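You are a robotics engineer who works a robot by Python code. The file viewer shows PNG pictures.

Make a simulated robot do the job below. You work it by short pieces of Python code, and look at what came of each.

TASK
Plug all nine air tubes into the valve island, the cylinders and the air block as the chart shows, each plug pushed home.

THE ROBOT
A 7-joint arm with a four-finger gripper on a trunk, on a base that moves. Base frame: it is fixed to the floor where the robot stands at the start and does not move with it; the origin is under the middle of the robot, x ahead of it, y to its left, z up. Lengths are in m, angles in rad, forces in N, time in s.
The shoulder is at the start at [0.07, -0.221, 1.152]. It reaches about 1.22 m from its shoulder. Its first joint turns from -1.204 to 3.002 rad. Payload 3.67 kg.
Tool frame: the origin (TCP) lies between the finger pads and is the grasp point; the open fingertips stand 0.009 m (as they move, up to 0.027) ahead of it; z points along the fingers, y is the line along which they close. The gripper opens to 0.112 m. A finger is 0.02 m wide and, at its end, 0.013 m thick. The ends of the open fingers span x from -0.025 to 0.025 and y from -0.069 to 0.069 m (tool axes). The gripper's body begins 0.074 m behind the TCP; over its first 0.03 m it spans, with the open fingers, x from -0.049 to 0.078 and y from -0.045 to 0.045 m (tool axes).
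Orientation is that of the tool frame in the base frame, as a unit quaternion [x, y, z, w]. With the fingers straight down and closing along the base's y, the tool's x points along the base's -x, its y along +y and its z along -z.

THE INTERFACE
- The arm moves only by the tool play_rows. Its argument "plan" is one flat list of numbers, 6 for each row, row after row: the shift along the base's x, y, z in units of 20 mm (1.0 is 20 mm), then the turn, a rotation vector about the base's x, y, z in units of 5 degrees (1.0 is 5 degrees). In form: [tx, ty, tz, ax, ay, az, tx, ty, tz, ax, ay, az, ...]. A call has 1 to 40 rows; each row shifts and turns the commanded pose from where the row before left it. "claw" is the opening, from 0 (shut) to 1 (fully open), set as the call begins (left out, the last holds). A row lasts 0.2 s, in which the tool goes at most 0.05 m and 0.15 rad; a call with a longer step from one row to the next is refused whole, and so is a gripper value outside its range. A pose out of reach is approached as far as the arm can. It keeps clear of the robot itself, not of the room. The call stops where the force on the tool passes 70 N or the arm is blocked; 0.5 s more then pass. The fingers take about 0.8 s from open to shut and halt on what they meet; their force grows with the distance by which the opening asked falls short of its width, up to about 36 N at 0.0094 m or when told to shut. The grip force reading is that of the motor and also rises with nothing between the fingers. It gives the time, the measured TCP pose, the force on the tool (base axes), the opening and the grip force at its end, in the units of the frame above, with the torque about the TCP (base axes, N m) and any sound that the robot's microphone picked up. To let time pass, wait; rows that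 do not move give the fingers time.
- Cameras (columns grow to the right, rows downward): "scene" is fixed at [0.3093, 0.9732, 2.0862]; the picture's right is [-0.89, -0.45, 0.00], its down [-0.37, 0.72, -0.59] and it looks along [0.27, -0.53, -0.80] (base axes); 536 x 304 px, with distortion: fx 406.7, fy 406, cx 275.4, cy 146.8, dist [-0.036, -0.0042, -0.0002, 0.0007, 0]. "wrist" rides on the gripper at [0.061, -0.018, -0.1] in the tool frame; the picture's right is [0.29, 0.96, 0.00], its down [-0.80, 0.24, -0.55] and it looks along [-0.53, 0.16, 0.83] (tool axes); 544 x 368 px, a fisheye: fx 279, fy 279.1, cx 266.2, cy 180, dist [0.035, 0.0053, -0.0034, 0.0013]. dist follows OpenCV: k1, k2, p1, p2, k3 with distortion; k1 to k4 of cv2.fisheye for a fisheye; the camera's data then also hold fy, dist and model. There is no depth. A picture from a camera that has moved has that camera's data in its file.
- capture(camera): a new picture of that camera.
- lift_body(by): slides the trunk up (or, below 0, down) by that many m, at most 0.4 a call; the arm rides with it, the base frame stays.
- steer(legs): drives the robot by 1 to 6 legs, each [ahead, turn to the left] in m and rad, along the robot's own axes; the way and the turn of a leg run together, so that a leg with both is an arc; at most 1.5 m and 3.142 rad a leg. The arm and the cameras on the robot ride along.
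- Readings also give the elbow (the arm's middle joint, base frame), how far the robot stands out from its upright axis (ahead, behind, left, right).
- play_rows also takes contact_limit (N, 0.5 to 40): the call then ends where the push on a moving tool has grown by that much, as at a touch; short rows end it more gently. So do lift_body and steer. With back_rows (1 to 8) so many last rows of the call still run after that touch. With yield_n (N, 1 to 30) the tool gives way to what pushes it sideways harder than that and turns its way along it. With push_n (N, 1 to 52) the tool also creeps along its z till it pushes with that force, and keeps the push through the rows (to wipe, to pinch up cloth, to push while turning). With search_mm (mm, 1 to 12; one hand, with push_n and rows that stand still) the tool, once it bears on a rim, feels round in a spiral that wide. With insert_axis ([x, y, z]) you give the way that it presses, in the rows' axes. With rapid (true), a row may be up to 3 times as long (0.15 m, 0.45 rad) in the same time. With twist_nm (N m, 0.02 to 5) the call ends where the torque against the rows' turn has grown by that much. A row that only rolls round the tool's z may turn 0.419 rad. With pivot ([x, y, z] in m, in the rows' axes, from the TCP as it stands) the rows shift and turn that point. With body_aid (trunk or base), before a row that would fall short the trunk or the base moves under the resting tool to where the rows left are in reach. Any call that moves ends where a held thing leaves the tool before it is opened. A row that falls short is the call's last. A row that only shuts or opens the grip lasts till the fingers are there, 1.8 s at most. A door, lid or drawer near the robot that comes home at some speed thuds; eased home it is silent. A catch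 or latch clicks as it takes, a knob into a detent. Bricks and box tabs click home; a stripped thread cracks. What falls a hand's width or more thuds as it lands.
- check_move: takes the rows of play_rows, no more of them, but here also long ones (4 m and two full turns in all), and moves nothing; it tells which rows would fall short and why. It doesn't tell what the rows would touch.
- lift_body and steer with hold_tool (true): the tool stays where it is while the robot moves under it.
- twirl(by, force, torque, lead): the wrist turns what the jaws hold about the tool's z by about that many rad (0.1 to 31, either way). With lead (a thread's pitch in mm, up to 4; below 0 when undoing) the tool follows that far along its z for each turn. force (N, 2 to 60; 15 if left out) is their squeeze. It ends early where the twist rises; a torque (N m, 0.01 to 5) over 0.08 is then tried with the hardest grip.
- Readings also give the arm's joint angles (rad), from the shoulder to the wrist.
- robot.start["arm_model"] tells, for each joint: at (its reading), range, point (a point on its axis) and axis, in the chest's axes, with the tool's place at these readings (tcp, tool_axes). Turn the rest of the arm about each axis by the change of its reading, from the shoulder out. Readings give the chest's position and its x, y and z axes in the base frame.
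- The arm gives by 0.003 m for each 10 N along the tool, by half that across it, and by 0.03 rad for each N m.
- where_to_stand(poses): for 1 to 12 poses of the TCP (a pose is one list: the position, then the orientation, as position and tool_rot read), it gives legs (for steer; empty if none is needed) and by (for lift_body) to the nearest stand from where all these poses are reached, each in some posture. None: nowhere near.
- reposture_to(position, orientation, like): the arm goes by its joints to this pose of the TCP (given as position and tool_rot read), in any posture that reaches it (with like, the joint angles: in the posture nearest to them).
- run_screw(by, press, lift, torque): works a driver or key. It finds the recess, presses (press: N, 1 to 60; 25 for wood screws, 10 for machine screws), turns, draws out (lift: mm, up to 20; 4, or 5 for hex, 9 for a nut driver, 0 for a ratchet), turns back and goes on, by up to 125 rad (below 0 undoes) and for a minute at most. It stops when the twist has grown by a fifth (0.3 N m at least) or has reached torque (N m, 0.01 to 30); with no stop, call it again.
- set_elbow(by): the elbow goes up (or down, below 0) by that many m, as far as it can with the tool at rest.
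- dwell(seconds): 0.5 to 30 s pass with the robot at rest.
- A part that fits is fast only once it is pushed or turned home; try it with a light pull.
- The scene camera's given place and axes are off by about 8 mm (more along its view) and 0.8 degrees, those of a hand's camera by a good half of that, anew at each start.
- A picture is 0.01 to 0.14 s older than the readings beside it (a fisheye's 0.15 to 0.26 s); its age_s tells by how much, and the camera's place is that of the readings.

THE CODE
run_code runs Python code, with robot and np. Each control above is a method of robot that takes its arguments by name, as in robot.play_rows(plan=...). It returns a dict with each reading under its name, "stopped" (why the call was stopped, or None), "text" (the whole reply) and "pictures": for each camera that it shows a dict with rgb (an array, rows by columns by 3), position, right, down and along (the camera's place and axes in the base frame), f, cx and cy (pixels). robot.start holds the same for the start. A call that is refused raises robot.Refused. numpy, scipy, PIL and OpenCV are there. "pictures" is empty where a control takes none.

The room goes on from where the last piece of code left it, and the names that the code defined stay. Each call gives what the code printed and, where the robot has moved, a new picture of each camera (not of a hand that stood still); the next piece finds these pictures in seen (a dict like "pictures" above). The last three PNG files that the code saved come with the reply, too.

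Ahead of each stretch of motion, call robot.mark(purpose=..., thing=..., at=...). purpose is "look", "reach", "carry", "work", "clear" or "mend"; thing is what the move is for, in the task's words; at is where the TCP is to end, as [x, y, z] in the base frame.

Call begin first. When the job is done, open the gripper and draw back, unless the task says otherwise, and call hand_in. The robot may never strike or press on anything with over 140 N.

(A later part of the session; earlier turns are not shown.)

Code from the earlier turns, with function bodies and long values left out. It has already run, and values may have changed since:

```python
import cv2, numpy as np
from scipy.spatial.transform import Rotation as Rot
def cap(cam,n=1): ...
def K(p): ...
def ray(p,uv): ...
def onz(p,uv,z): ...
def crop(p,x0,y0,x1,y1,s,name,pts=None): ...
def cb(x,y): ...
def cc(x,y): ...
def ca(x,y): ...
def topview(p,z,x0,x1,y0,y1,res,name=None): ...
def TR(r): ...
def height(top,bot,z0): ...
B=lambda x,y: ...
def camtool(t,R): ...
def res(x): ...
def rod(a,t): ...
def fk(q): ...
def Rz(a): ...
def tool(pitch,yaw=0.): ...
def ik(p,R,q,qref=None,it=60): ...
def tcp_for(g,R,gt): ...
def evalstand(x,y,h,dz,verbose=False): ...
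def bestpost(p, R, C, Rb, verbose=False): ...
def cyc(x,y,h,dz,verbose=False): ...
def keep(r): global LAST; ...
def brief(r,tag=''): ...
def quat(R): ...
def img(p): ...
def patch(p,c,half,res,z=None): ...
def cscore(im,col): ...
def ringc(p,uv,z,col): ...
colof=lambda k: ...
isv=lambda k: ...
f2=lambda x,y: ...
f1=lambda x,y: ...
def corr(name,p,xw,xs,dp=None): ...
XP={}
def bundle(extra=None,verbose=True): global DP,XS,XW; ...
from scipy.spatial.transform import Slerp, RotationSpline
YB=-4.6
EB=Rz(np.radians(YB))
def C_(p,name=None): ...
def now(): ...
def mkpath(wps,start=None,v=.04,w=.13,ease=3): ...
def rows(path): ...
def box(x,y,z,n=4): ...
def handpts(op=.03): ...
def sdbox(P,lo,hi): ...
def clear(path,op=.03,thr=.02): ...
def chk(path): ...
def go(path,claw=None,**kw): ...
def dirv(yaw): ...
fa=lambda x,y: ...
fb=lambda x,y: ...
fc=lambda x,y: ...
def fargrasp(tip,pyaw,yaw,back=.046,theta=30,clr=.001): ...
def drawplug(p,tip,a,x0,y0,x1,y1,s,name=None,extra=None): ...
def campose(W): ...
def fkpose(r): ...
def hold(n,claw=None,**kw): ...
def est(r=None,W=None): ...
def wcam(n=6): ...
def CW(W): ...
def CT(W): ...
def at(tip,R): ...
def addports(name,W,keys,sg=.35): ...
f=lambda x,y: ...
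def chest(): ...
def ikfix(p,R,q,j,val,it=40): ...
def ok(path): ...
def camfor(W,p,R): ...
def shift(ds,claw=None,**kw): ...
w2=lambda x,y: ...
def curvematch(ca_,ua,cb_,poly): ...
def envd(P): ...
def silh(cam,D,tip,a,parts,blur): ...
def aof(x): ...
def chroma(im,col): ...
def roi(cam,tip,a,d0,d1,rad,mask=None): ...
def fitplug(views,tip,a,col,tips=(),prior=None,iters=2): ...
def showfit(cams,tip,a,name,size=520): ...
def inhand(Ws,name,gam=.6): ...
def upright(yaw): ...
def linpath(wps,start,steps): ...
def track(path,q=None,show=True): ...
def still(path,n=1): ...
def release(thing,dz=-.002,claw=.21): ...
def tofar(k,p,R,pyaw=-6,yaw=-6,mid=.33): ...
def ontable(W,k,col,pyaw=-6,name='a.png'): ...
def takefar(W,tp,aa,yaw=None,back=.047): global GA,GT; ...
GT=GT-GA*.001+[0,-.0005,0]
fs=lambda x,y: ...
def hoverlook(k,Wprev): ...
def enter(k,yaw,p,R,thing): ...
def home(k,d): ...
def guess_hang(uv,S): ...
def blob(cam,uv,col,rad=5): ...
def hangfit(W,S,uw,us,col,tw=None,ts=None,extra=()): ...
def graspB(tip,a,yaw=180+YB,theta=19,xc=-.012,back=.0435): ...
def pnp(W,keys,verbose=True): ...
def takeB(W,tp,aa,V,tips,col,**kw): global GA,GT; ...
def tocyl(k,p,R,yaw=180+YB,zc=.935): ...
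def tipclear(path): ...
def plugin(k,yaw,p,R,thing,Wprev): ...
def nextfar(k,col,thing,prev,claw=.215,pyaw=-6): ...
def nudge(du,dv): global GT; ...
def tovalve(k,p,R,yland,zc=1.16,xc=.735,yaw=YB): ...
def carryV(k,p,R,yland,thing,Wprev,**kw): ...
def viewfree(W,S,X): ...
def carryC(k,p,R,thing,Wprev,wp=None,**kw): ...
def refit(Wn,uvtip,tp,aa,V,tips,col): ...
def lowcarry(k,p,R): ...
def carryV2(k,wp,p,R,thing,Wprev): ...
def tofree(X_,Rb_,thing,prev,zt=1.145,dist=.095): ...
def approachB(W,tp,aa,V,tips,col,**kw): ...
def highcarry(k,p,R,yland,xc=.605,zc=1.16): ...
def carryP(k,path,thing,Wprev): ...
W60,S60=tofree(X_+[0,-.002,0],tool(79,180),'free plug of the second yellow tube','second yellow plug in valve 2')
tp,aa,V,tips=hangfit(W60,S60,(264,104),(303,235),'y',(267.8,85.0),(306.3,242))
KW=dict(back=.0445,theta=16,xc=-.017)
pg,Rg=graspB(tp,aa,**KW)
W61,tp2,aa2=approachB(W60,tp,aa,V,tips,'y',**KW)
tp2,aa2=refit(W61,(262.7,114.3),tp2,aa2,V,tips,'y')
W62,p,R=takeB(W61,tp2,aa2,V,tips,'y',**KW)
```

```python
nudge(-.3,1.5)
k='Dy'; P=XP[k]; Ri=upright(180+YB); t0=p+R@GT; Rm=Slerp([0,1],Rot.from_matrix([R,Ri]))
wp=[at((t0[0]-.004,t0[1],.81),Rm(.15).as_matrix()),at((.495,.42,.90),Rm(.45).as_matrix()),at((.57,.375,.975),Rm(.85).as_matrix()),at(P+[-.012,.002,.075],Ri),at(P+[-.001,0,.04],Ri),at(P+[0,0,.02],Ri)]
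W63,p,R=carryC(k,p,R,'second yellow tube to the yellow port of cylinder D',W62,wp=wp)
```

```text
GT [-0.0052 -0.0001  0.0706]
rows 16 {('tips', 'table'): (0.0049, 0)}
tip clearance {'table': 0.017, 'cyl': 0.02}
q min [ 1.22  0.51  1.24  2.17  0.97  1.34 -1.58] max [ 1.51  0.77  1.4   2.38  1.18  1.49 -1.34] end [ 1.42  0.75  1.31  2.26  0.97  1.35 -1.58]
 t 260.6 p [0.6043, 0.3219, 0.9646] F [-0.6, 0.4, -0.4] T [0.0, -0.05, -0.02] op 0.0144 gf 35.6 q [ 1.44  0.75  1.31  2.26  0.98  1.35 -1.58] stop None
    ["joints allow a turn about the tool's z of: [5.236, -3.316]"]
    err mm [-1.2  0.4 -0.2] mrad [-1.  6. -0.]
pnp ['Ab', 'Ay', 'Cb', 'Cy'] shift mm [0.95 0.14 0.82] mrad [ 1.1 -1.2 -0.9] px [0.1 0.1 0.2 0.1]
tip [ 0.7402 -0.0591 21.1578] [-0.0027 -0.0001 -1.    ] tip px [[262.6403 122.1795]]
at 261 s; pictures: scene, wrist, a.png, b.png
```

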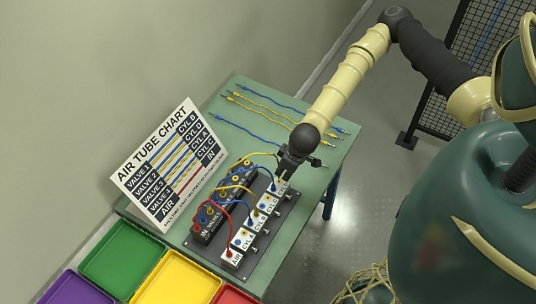

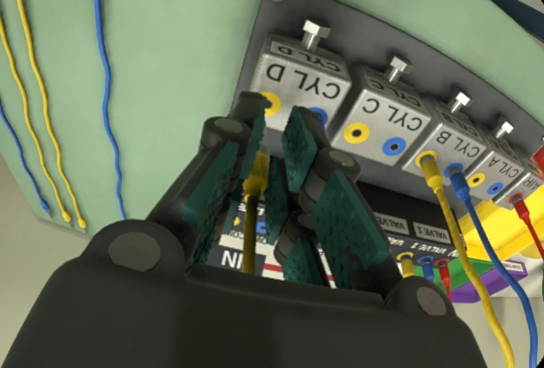

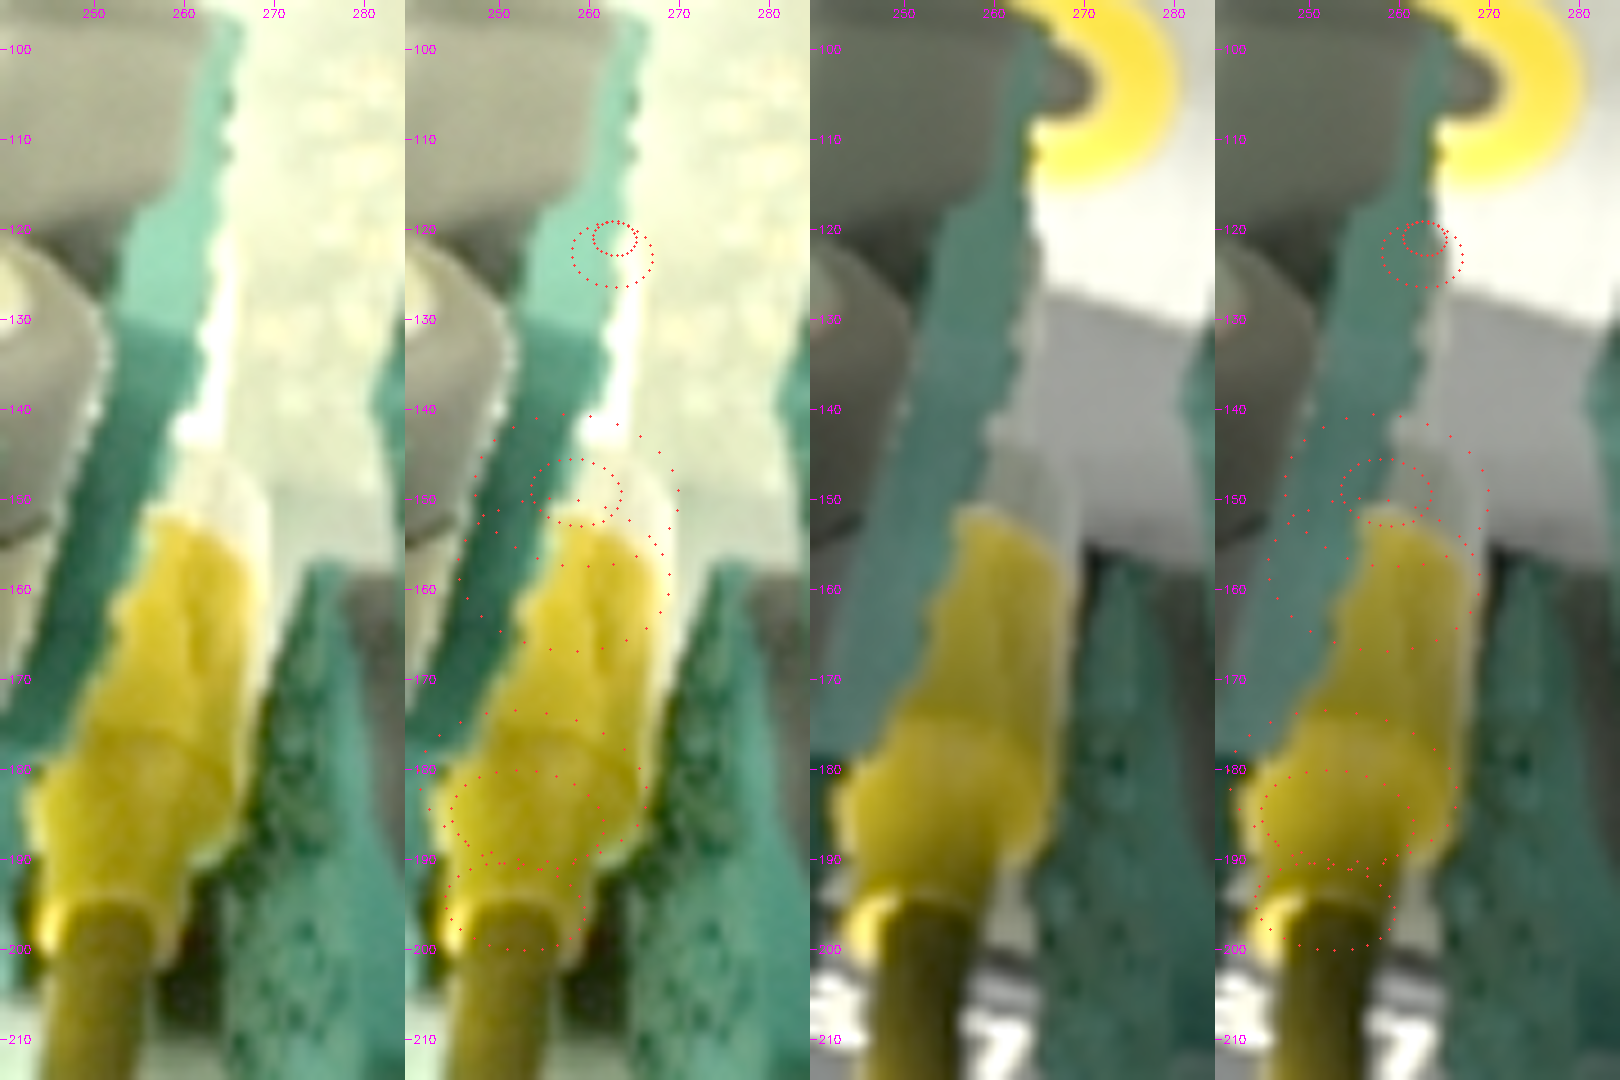

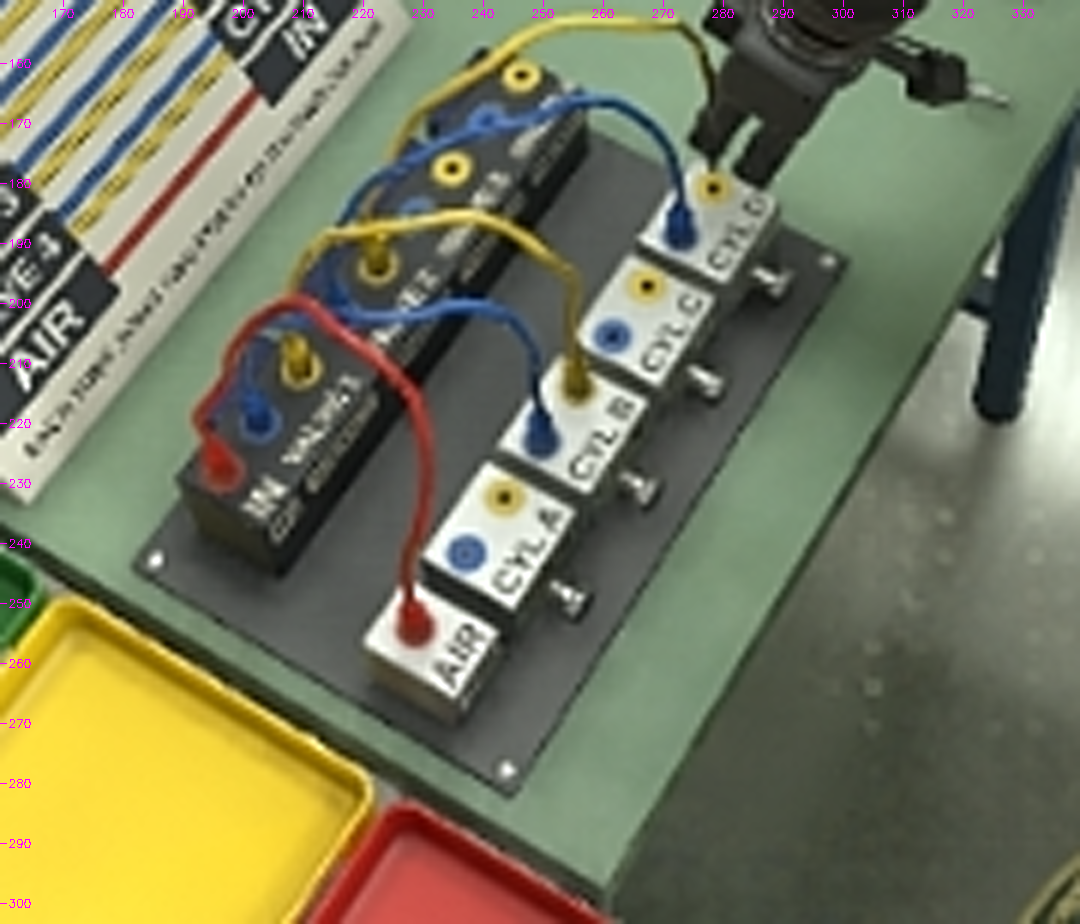

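```python
nudge(-.9,0)
snap,W64,p,R=plugin('Dy',180+YB,p,R,'second yellow plug into the yellow port of cylinder D',W63)
```

```text
GT [-0.0054 -0.0007  0.0706]
 t 262.3 p [0.6039, 0.3221, 0.9349] F [-1.7, 0.5, 2.7] T [0.05, 0.04, 0.03] op 0.0144 gf 36.2 q [ 1.39  0.75  1.28  2.23  0.92  1.32 -1.57] stop None
    ["joints allow a turn about the tool's z of: [5.411, -3.316]"]
    err mm [-1.5 -0.   1.1] mrad [ 2. -4.  0.]
tip [ 0.2369  0.6922 -8.179 ]
 t 264.1 p [0.6047, 0.3225, 0.915] F [-1.5, -3.0, 23.8] T [-0.13, -0.56, -0.09] op 0.0144 gf 36.0 q [ 1.36  0.74  1.26  2.22  0.86  1.31 -1.55] stop None
    ["joints allow a turn about the tool's z of: [5.411, -3.316]", 'heard: snap']
SNAP tip [  1.2456   0.2052 -28.581 ] corner [-40.7922   4.1327   4.1596]
 t 265.0 p [0.6056, 0.3218, 0.9161] F [-0.3, 0.5, -6.6] T [0.1, 0.15, 0.0] op 0.0144 gf 35.4 q [ 1.36  0.74  1.28  2.22  0.89  1.31 -1.58] stop None
    ['mean force: [0.3, 0.88, -6.63]', "joints allow a turn about the tool's z of: [5.411, -3.316]"]
pulled: tip [ -0.0335  -0.1803 -28.3403]
at 265 s; pictures: scene, wrist, a.png
```

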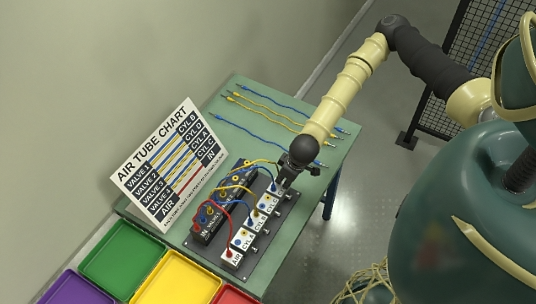

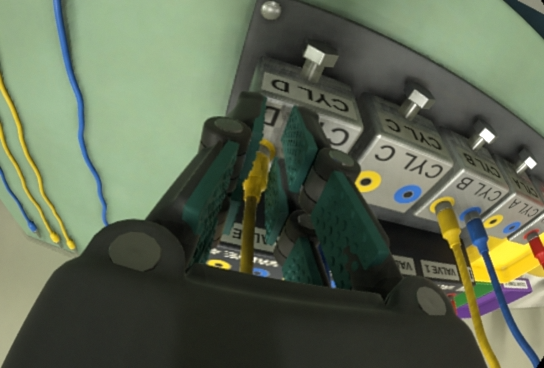

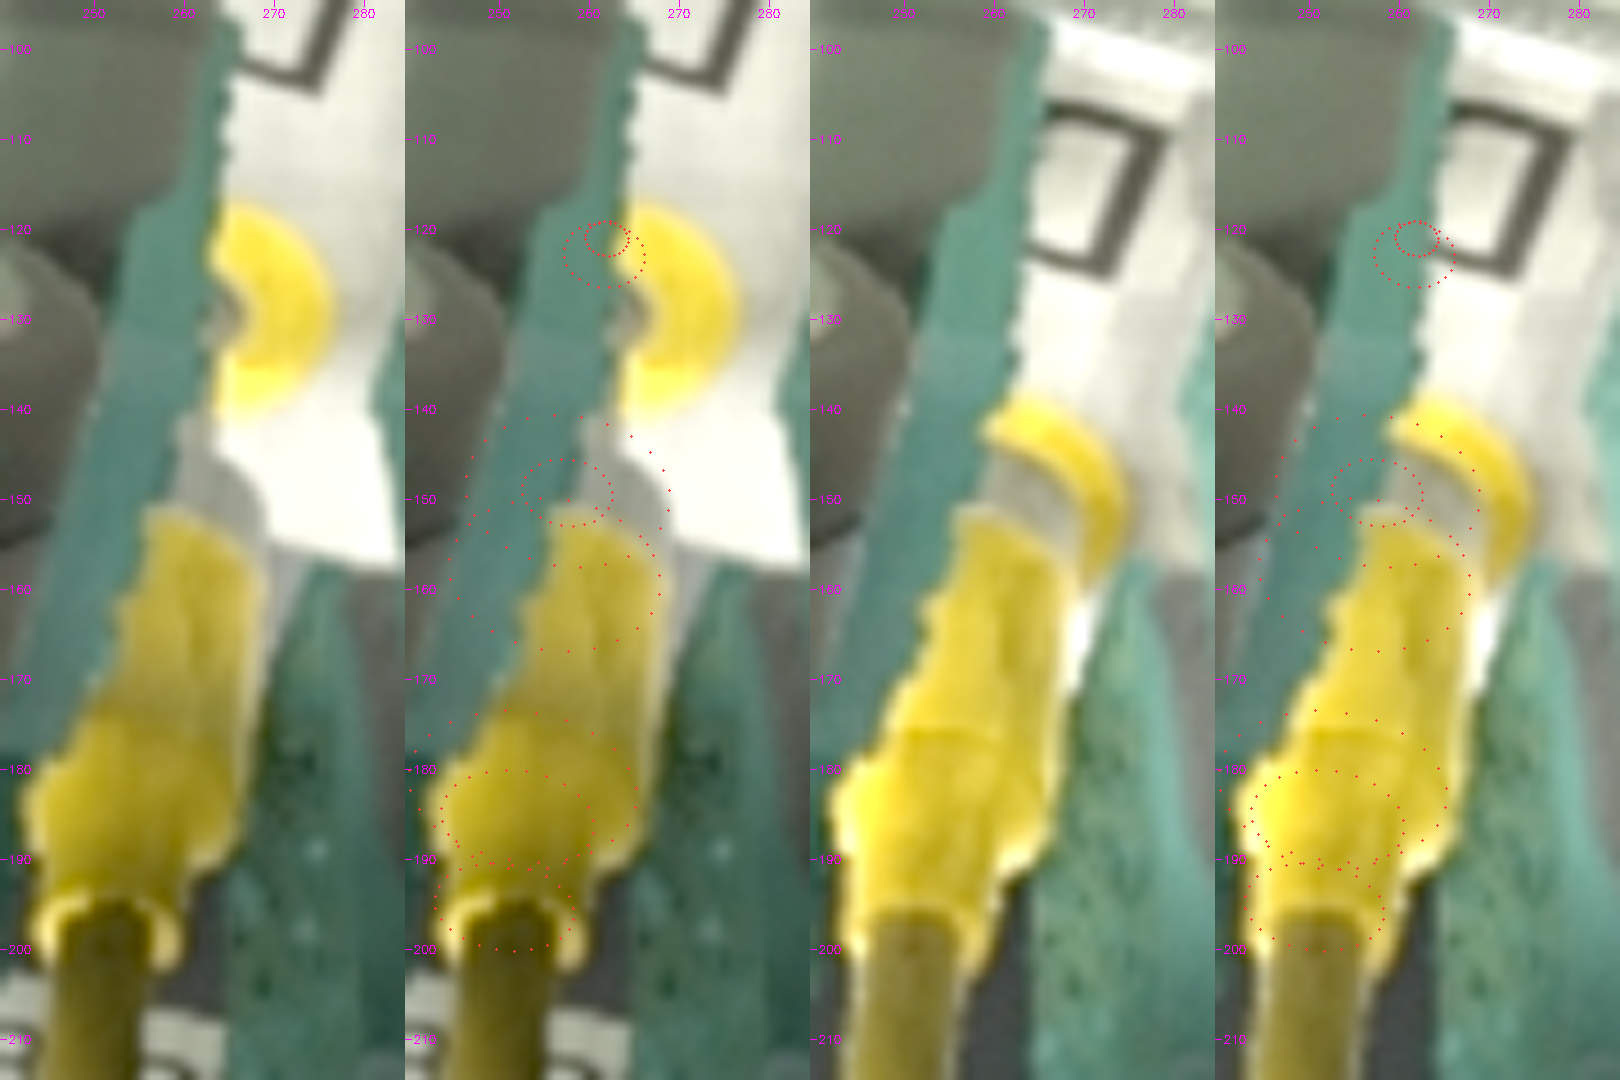

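```python
W65,tp,aa=nextfar('f7','b','far plug of the third blue tube','second yellow tube',claw=.21)
print(tp,aa)
```

```text
t 265.5 p [0.6048, 0.3222, 0.9163] F [-0.1, 0.5, -0.3] T [0.03, 0.01, 0.01] op 0.0232 gf 0.1 q [ 1.37  0.74  1.27  2.22  0.89  1.31 -1.57] stop None
    ["joints allow a turn about the tool's z of: [5.411, -3.316]"]
rows 34 {('tips', 'cyl'): (0.0054, 0)}
q min [ 0.97  0.69  1.28  1.44  0.07  0.73 -1.56] max [1.47 1.14 1.77 2.34 1.45 1.51 1.36] end [0.97 0.69 1.76 1.44 0.07 0.73 1.36]
 t 272.8 p [0.9813, 0.1295, 0.87] F [0.2, -0.5, -0.7] T [0.01, 0.04, 0.0] op 0.0232 gf 0.1 q [0.97 0.68 1.76 1.44 0.08 0.74 1.36] stop None
    ["joints allow a turn about the tool's z of: [2.269, -6.283]"]
    err mm [0.6 1.5 0.5] mrad [-2.  8. -7.]
tip [1.0414 0.1212 0.8259] a [ 0.9975 -0.0709 -0.0001] tilt 0.0 az 355.9 sd mm [0.1 0.1 0.1] deg [0.1 0.2]
moved [-1.6627 -0.2985 -0.0581]
[1.0414 0.1212 0.8259] [ 0.9975 -0.0709 -0.0001]
at 273 s; pictures: scene, wrist, a.png
```

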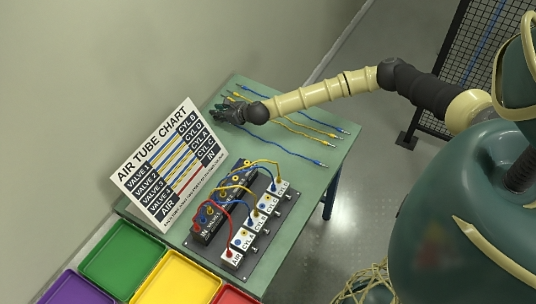

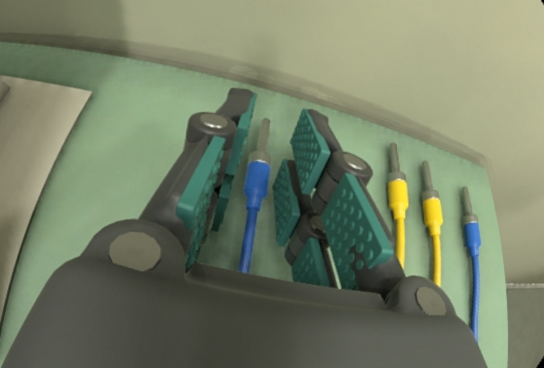

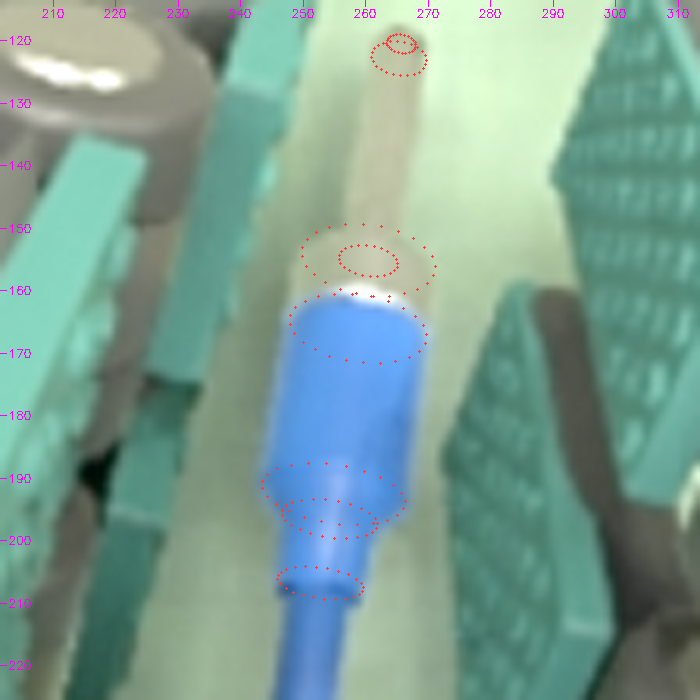

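```python
W66,p,R=takefar(W65,tp,aa,back=.048); nudge(.3,-1.0)
wp=highcarry('3b',p,R,.285,zc=1.15)
path=still(mkpath(wp,start=(p,R),v=.034,w=.125,ease=4)); clear(path,op=.014,thr=.015); tipclear(path); Q=track(path)
W67,p,R=carryP('3b',path,'third blue tube to the blue port of valve 3',W66)
```

```text
t 273.9 p [0.9823, 0.123, 0.8563] F [-0.4, -0.5, 0.1] T [0.03, 0.03, 0.04] op 0.0232 gf 0.0 q [0.96 0.69 1.75 1.41 0.06 0.66 1.36] stop None
    ["joints allow a turn about the tool's z of: [2.269, -6.283]"]
    err mm [-0.6 -2.3  1. ] mrad [-1. -3.  4.]
 t 274.6 p [0.9819, 0.1234, 0.8559] F [0.0, 0.1, 0.2] T [0.01, -0.02, -0.01] op 0.0136 gf 36.1 q [0.96 0.69 1.75 1.41 0.06 0.66 1.36] stop None
    ['mean force: [0.3, -0.29, 0.37]', "joints allow a turn about the tool's z of: [2.269, -6.283]"]
GT [ 0.004  -0.0015  0.0653] GA [0.4987 0.0041 0.8668]
GT [0.0046 0.     0.0655]
rows 35 {('tips', 'table'): (0.0005, 0)}
tip clearance {'table': 0.007, 'valve': 0.02}
q min [0.97 0.27 1.75 1.25 0.07 0.69 0.96] max [1.39 0.93 1.97 2.07 1.77 1.95 1.35] end [1.23 0.27 1.76 1.25 1.66 1.87 0.96]
 t 281.9 p [0.7961, 0.4178, 0.9795] F [-0.4, -0.5, -1.0] T [-0.01, -0.03, 0.03] op 0.0136 gf 35.4 q [1.43 0.28 1.43 1.26 1.91 1.67 0.93] stop None
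    ["joints allow a turn about the tool's z of: [2.094, -3.84]"]
    err mm [-0.3  0.5  2. ] mrad [-8. -6. -3.]
elbow [0.5728, 0.0767, 1.2769]
pnp ['3b', '3y', '4b', '4y', 'Ay', 'Cb'] shift mm [ 0.47 -0.47  0.26] mrad [-0.2 -0.3  1.1] px [0.2 0.  0.3 0.1 0.1 1.7]
tip [ 0.1843 -0.3088 21.6993] [ 0.0046 -0.0071 -1.    ] tip px [[267.2451 111.4648]]
at 283 s; pictures: scene, wrist, a.png, b.png
```

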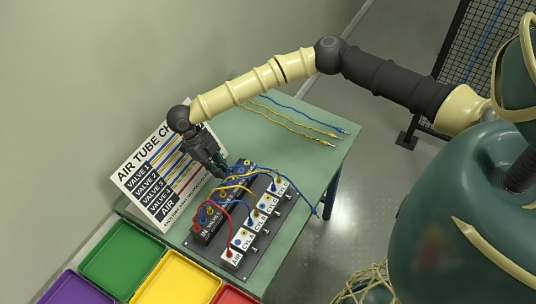

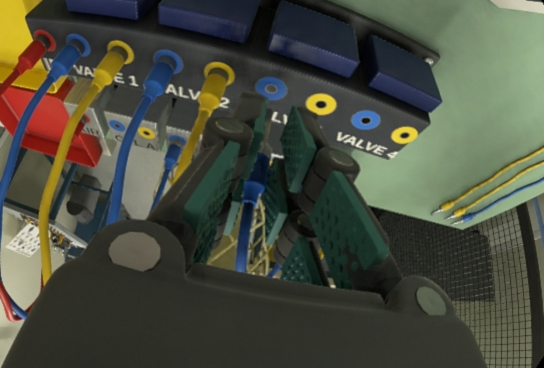

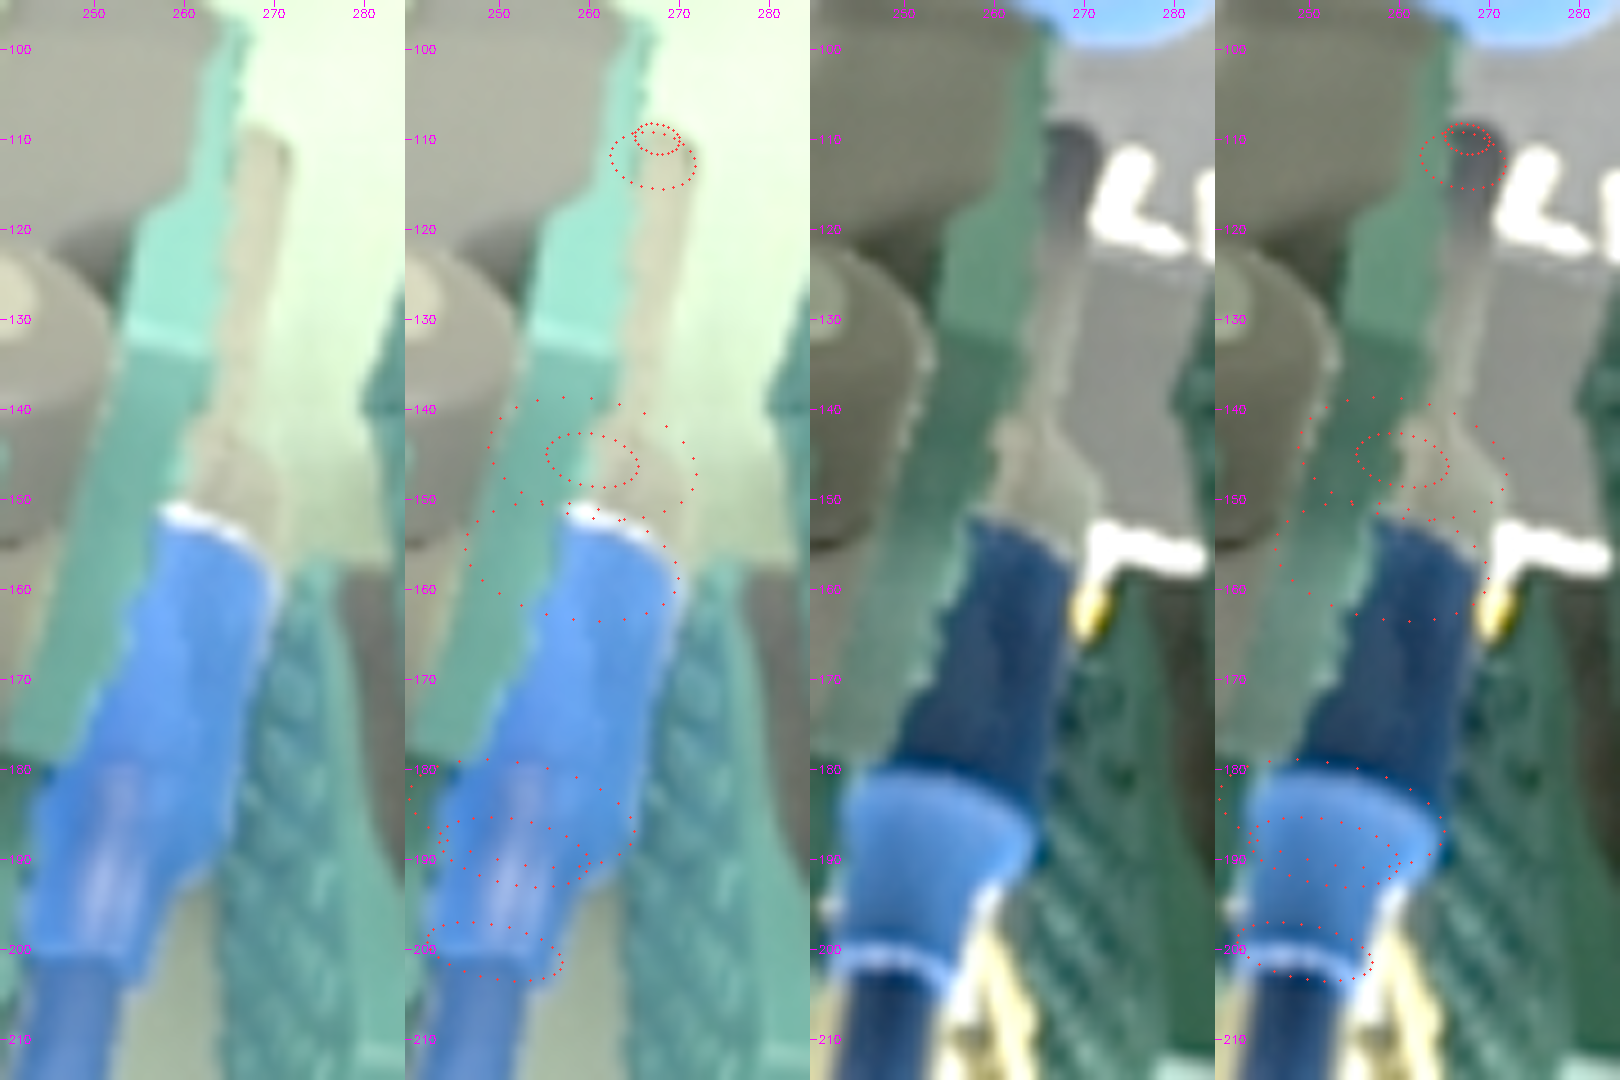

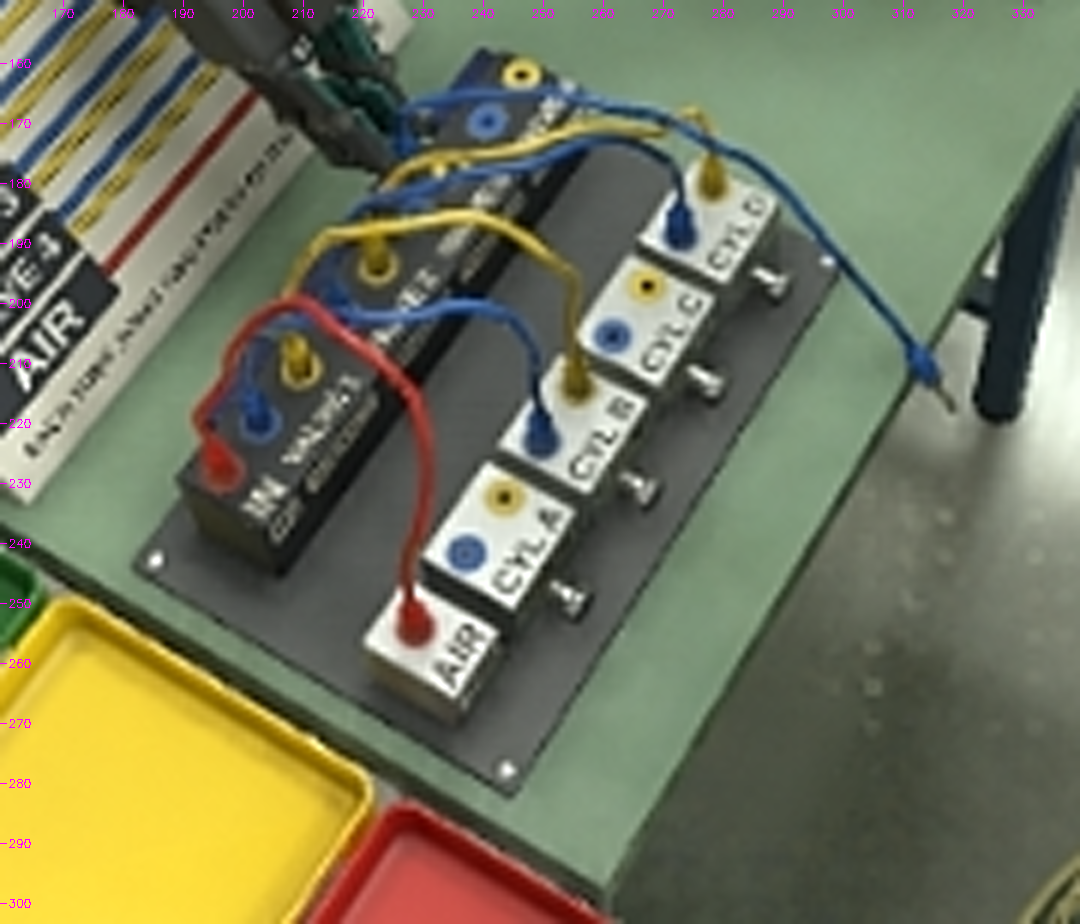

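```python
nudge(.5,-.3)
snap,W68,p,R=plugin('3b',YB,p,R,'third blue plug into the blue port of valve 3',W67)
S=cap('scene',6); crop(S,180,140,340,260,7,'b.png');
```

```text
GT [0.0049 0.0003 0.0656]
 t 284.7 p [0.7961, 0.4191, 0.948] F [2.7, -0.4, 3.5] T [0.0, -0.06, 0.01] op 0.0136 gf 35.8 q [1.38 0.27 1.44 1.23 1.87 1.66 0.9 ] stop None
    ["joints allow a turn about the tool's z of: [2.443, -3.84]"]
    err mm [-0.1  1.5  1.3] mrad [ 1. -4. -1.]
tip [-0.0588  0.2032 -8.682 ]
 t 286.4 p [0.7965, 0.4164, 0.9283] F [1.2, -1.3, 21.1] T [-0.02, 0.58, 0.05] op 0.0136 gf 35.8 q [1.36 0.25 1.43 1.18 1.87 1.65 0.87] stop None
    ["joints allow a turn about the tool's z of: [2.443, -3.84]", 'heard: snap']
SNAP tip [  0.1959   0.4563 -27.8013] corner [37.251  -2.4334 -4.6414]
 t 287.3 p [0.7965, 0.4173, 0.93] F [1.3, -2.2, -7.6] T [-0.02, -0.1, 0.07] op 0.0136 gf 36.0 q [1.37 0.26 1.43 1.21 1.86 1.64 0.89] stop None
    ['mean force: [1.53, -1.68, -5.82]', "joints allow a turn about the tool's z of: [2.443, -3.84]"]
pulled: tip [  0.6312   0.3938 -27.6475]
at 288 s; pictures: scene, wrist, a.png, b.png
```

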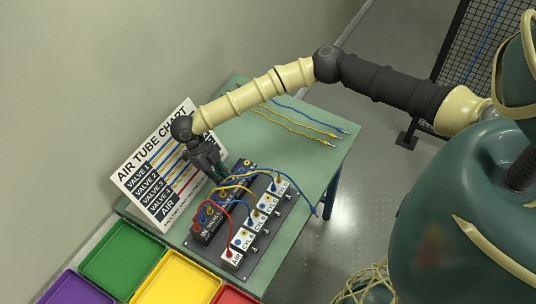

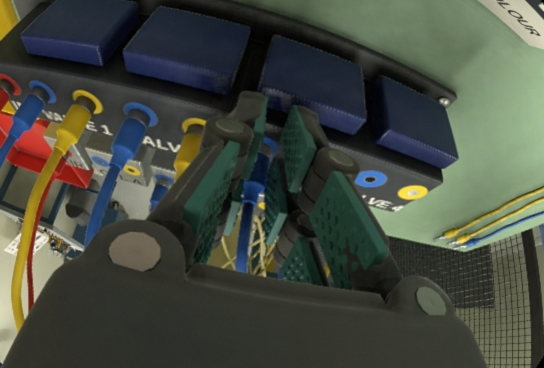

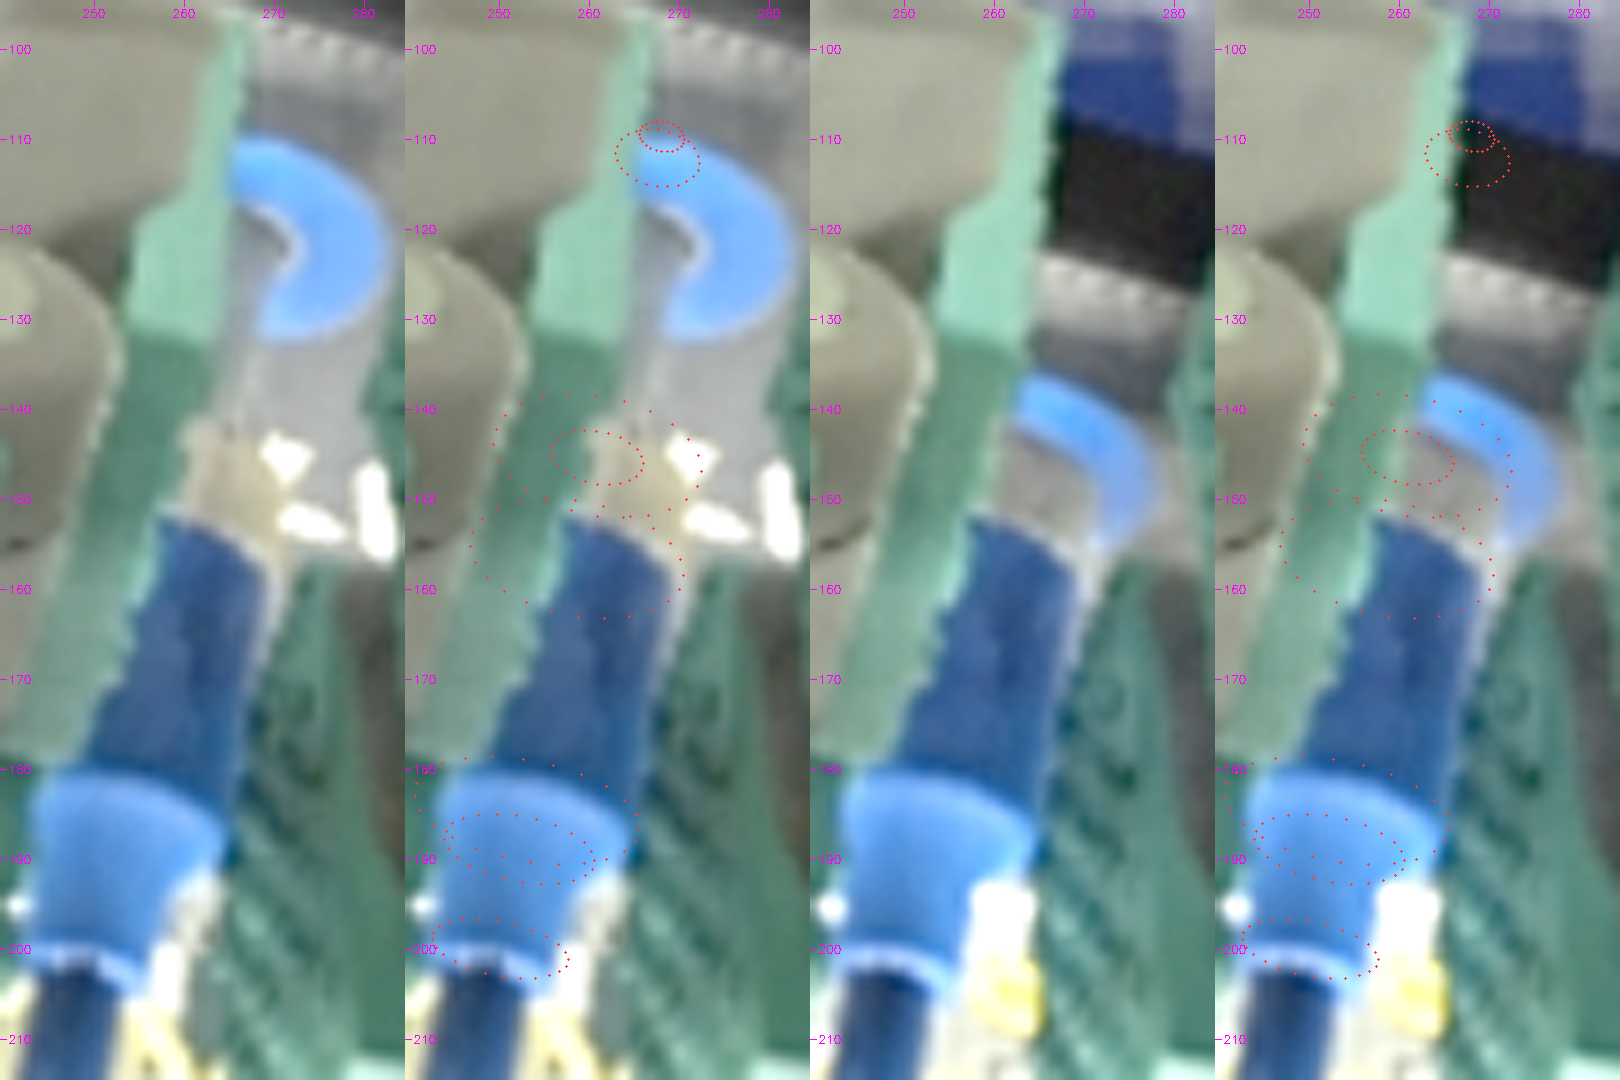

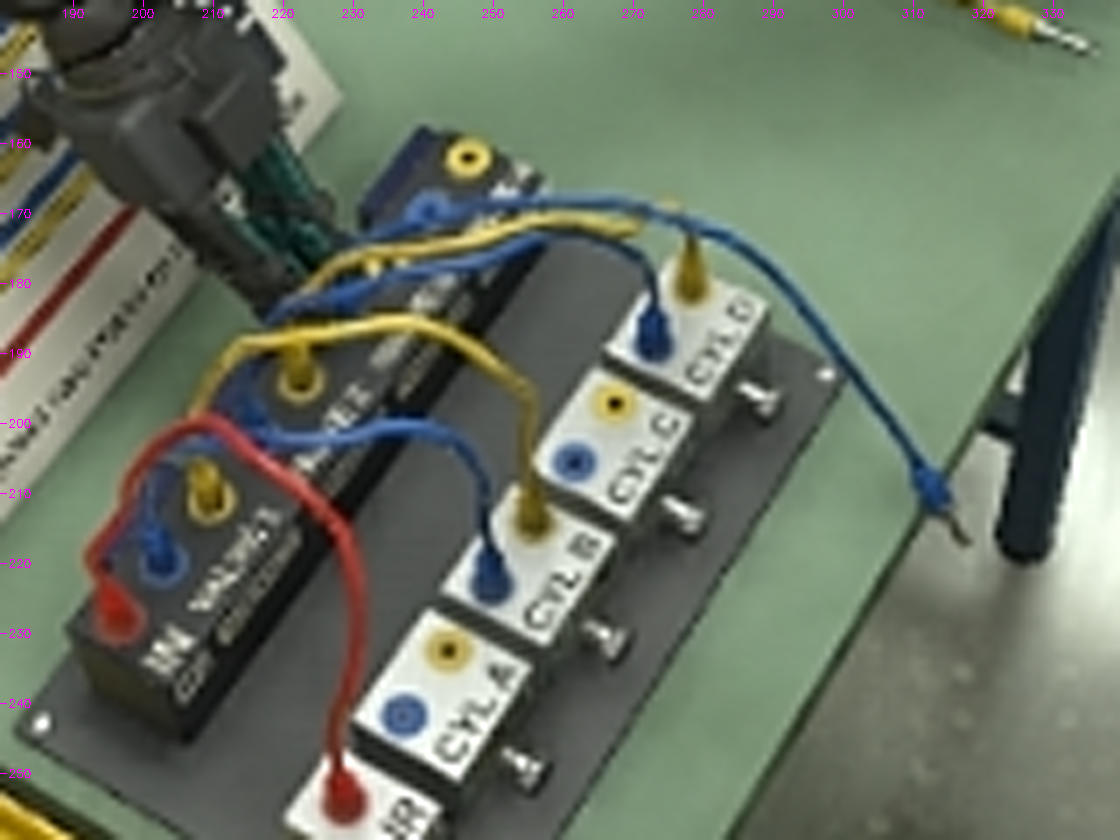

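```python
uv=blob(S,(313,210),'b',4); X_=guess_hang(uv,S); print(uv,X_)
cs=C_(S); ex=(XP['corner']@EB)[0]
for z in (.82,.828,.836,.845):
    m=onz(cs,uv,z)[0]; print(z,m,'past edge',ex-(m@EB)[0])
    r_=ray(cs,np.array([317.5,217.0]))[0]; o=cs['position']-m; b=r_@o; dsc=b*b-(o@o-.047**2)
    for s_ in (-1,1):
        t=cs['position']+r_*(-b+s_*np.sqrt(max(dsc,0))); a=(t-m)/.047; print('   ',a,np.degrees(np.arcsin(-a[2])),np.degrees(np.arctan2(a[1],a[0])))
crop(S,295,190,335,230,24,'a.png');
```

```text
[312.3934 208.6366] [0.4902 0.3406 0.824 ]
0.82 [0.4908 0.3385 0.82  ] past edge -5.318982952073892e-05
    [-0.6462  0.656   0.39  ] -22.95520141695832 134.5686300156087
    [-0.4925  0.0447 -0.8691] 60.35974487493623 174.81029805767318
0.828 [0.4896 0.3426 0.828 ] past edge 0.001419826304379146
    [-0.6431  0.6557  0.3955] -23.3002344718344 134.44194664201265
    [-0.4884  0.0406 -0.8717] 60.65174445772443 175.25231061890005
0.836 [0.4884 0.3466 0.836 ] past edge 0.0028928424382789197
    [-0.64    0.6554  0.401 ] -23.642995769375673 134.31540768099308
    [-0.4844  0.0364 -0.8741] 60.94043789213648 175.69953141995111
0.845 [0.4871 0.3511 0.845 ] past edge 0.004549985588916117
    [-0.6365  0.6551  0.4072] -24.02595339584865 134.1731971687547
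    [-0.4798  0.0318 -0.8768] 61.261301947461476 176.20902759735705
at 288 s; pictures: a.png
```

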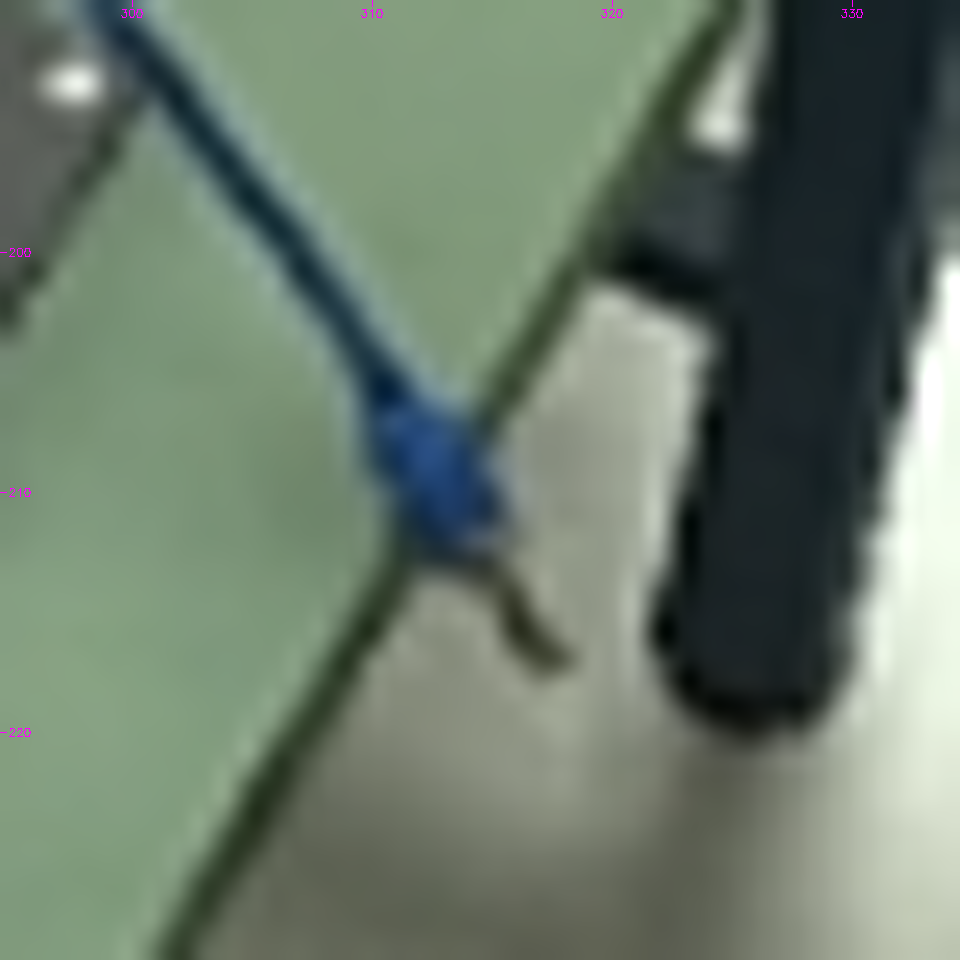

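```python
X_=np.array([.4885,.345,.834])
W69,S69=tofree(X_+[0,-.002,0],tool(79,180+YB),'free plug of the third blue tube','third blue plug in valve 3')
```

```text
t 288.6 p [0.7961, 0.4185, 0.9292] F [0.0, -1.1, -0.3] T [0.0, -0.01, -0.02] op 0.0225 gf 0.1 q [1.36 0.26 1.43 1.2  1.87 1.64 0.88] stop None
    ["joints allow a turn about the tool's z of: [2.443, -3.84]"]
rows 30 {('tips', 'valve'): (0.006, 0), ('tips', 'sol'): (0.007, 0)}
q min [ 1.35  0.23  1.38  1.13  1.42  1.43 -1.66] max [1.61 0.76 1.56 2.32 1.89 1.76 0.87] end [ 1.35  0.74  1.38  2.25  1.42  1.43 -1.66]
 t 294.9 p [0.5002, 0.3427, 0.9577] F [0.3, -0.5, -0.2] T [-0.01, -0.02, -0.04] op 0.0225 gf 0.1 q [ 1.36  0.74  1.38  2.26  1.43  1.42 -1.66] stop None
    ["joints allow a turn about the tool's z of: [4.712, -1.222]"]
    err mm [0.3 0.6 1.9] mrad [ 8. -2. -5.]
[260 105] [312 208]
at 295 s; pictures: scene, wrist, a.png
```

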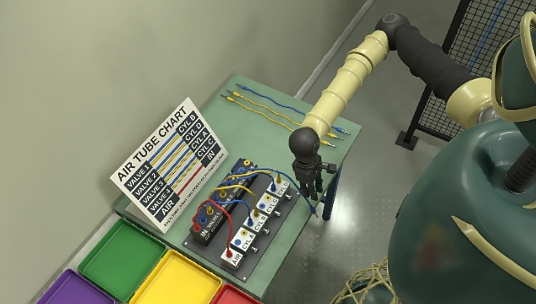

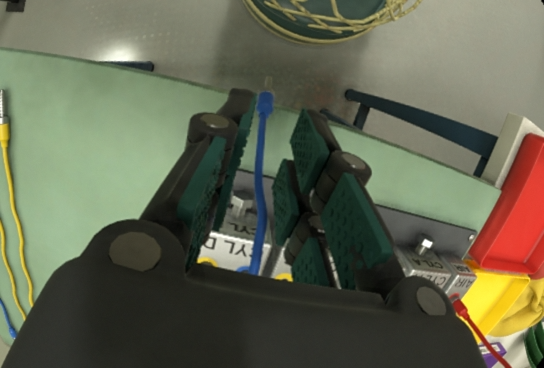

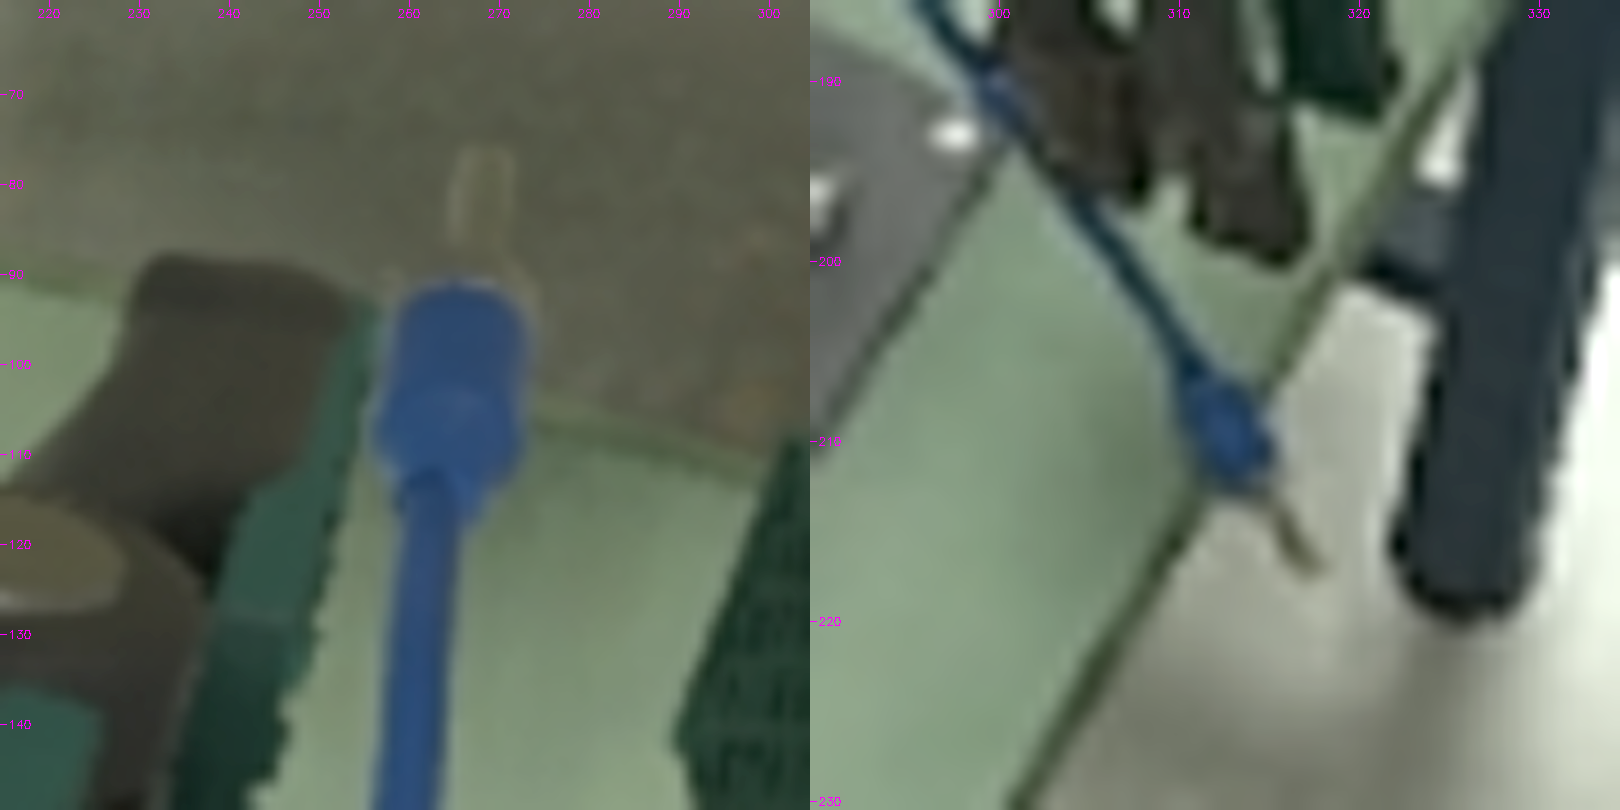

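```python
tp,aa,V,tips=hangfit(W69,S69,(265,101),(312.6,209),'b',(268.3,78.2),(317.2,216.8))
KW=dict(back=.0445,theta=19,xc=-.013)
pg,Rg=graspB(tp,aa,**KW); print(pg,Rg[:,2]); clear(linpath([(pg,Rg)],(pg,Rg),[1]),op=.034,thr=.03)
```

```text
pnp: too few ports
mid [0.4881 0.3464 0.8319] [array([ 0.1954, -0.987 ]), array([-0.2292, -0.0783])]
tipL [0.4663 0.3476 0.7942] [array([-0.0033,  0.784 ]), array([0.2179, 0.0833])] 0.04363409636208691
tip [0.4656 0.3476 0.7912] a [-0.4732  0.027  -0.8806] tilt 61.7 az 176.7 sd mm [0.2 0.1 0.7] deg [0.5 0.3]
[0.4781 0.3473 0.8588] [-0.1616  0.0025 -0.9869]
rows 1 {('tips', 'table'): (0.0086, 0)}
at 295 s; pictures: a.png
```

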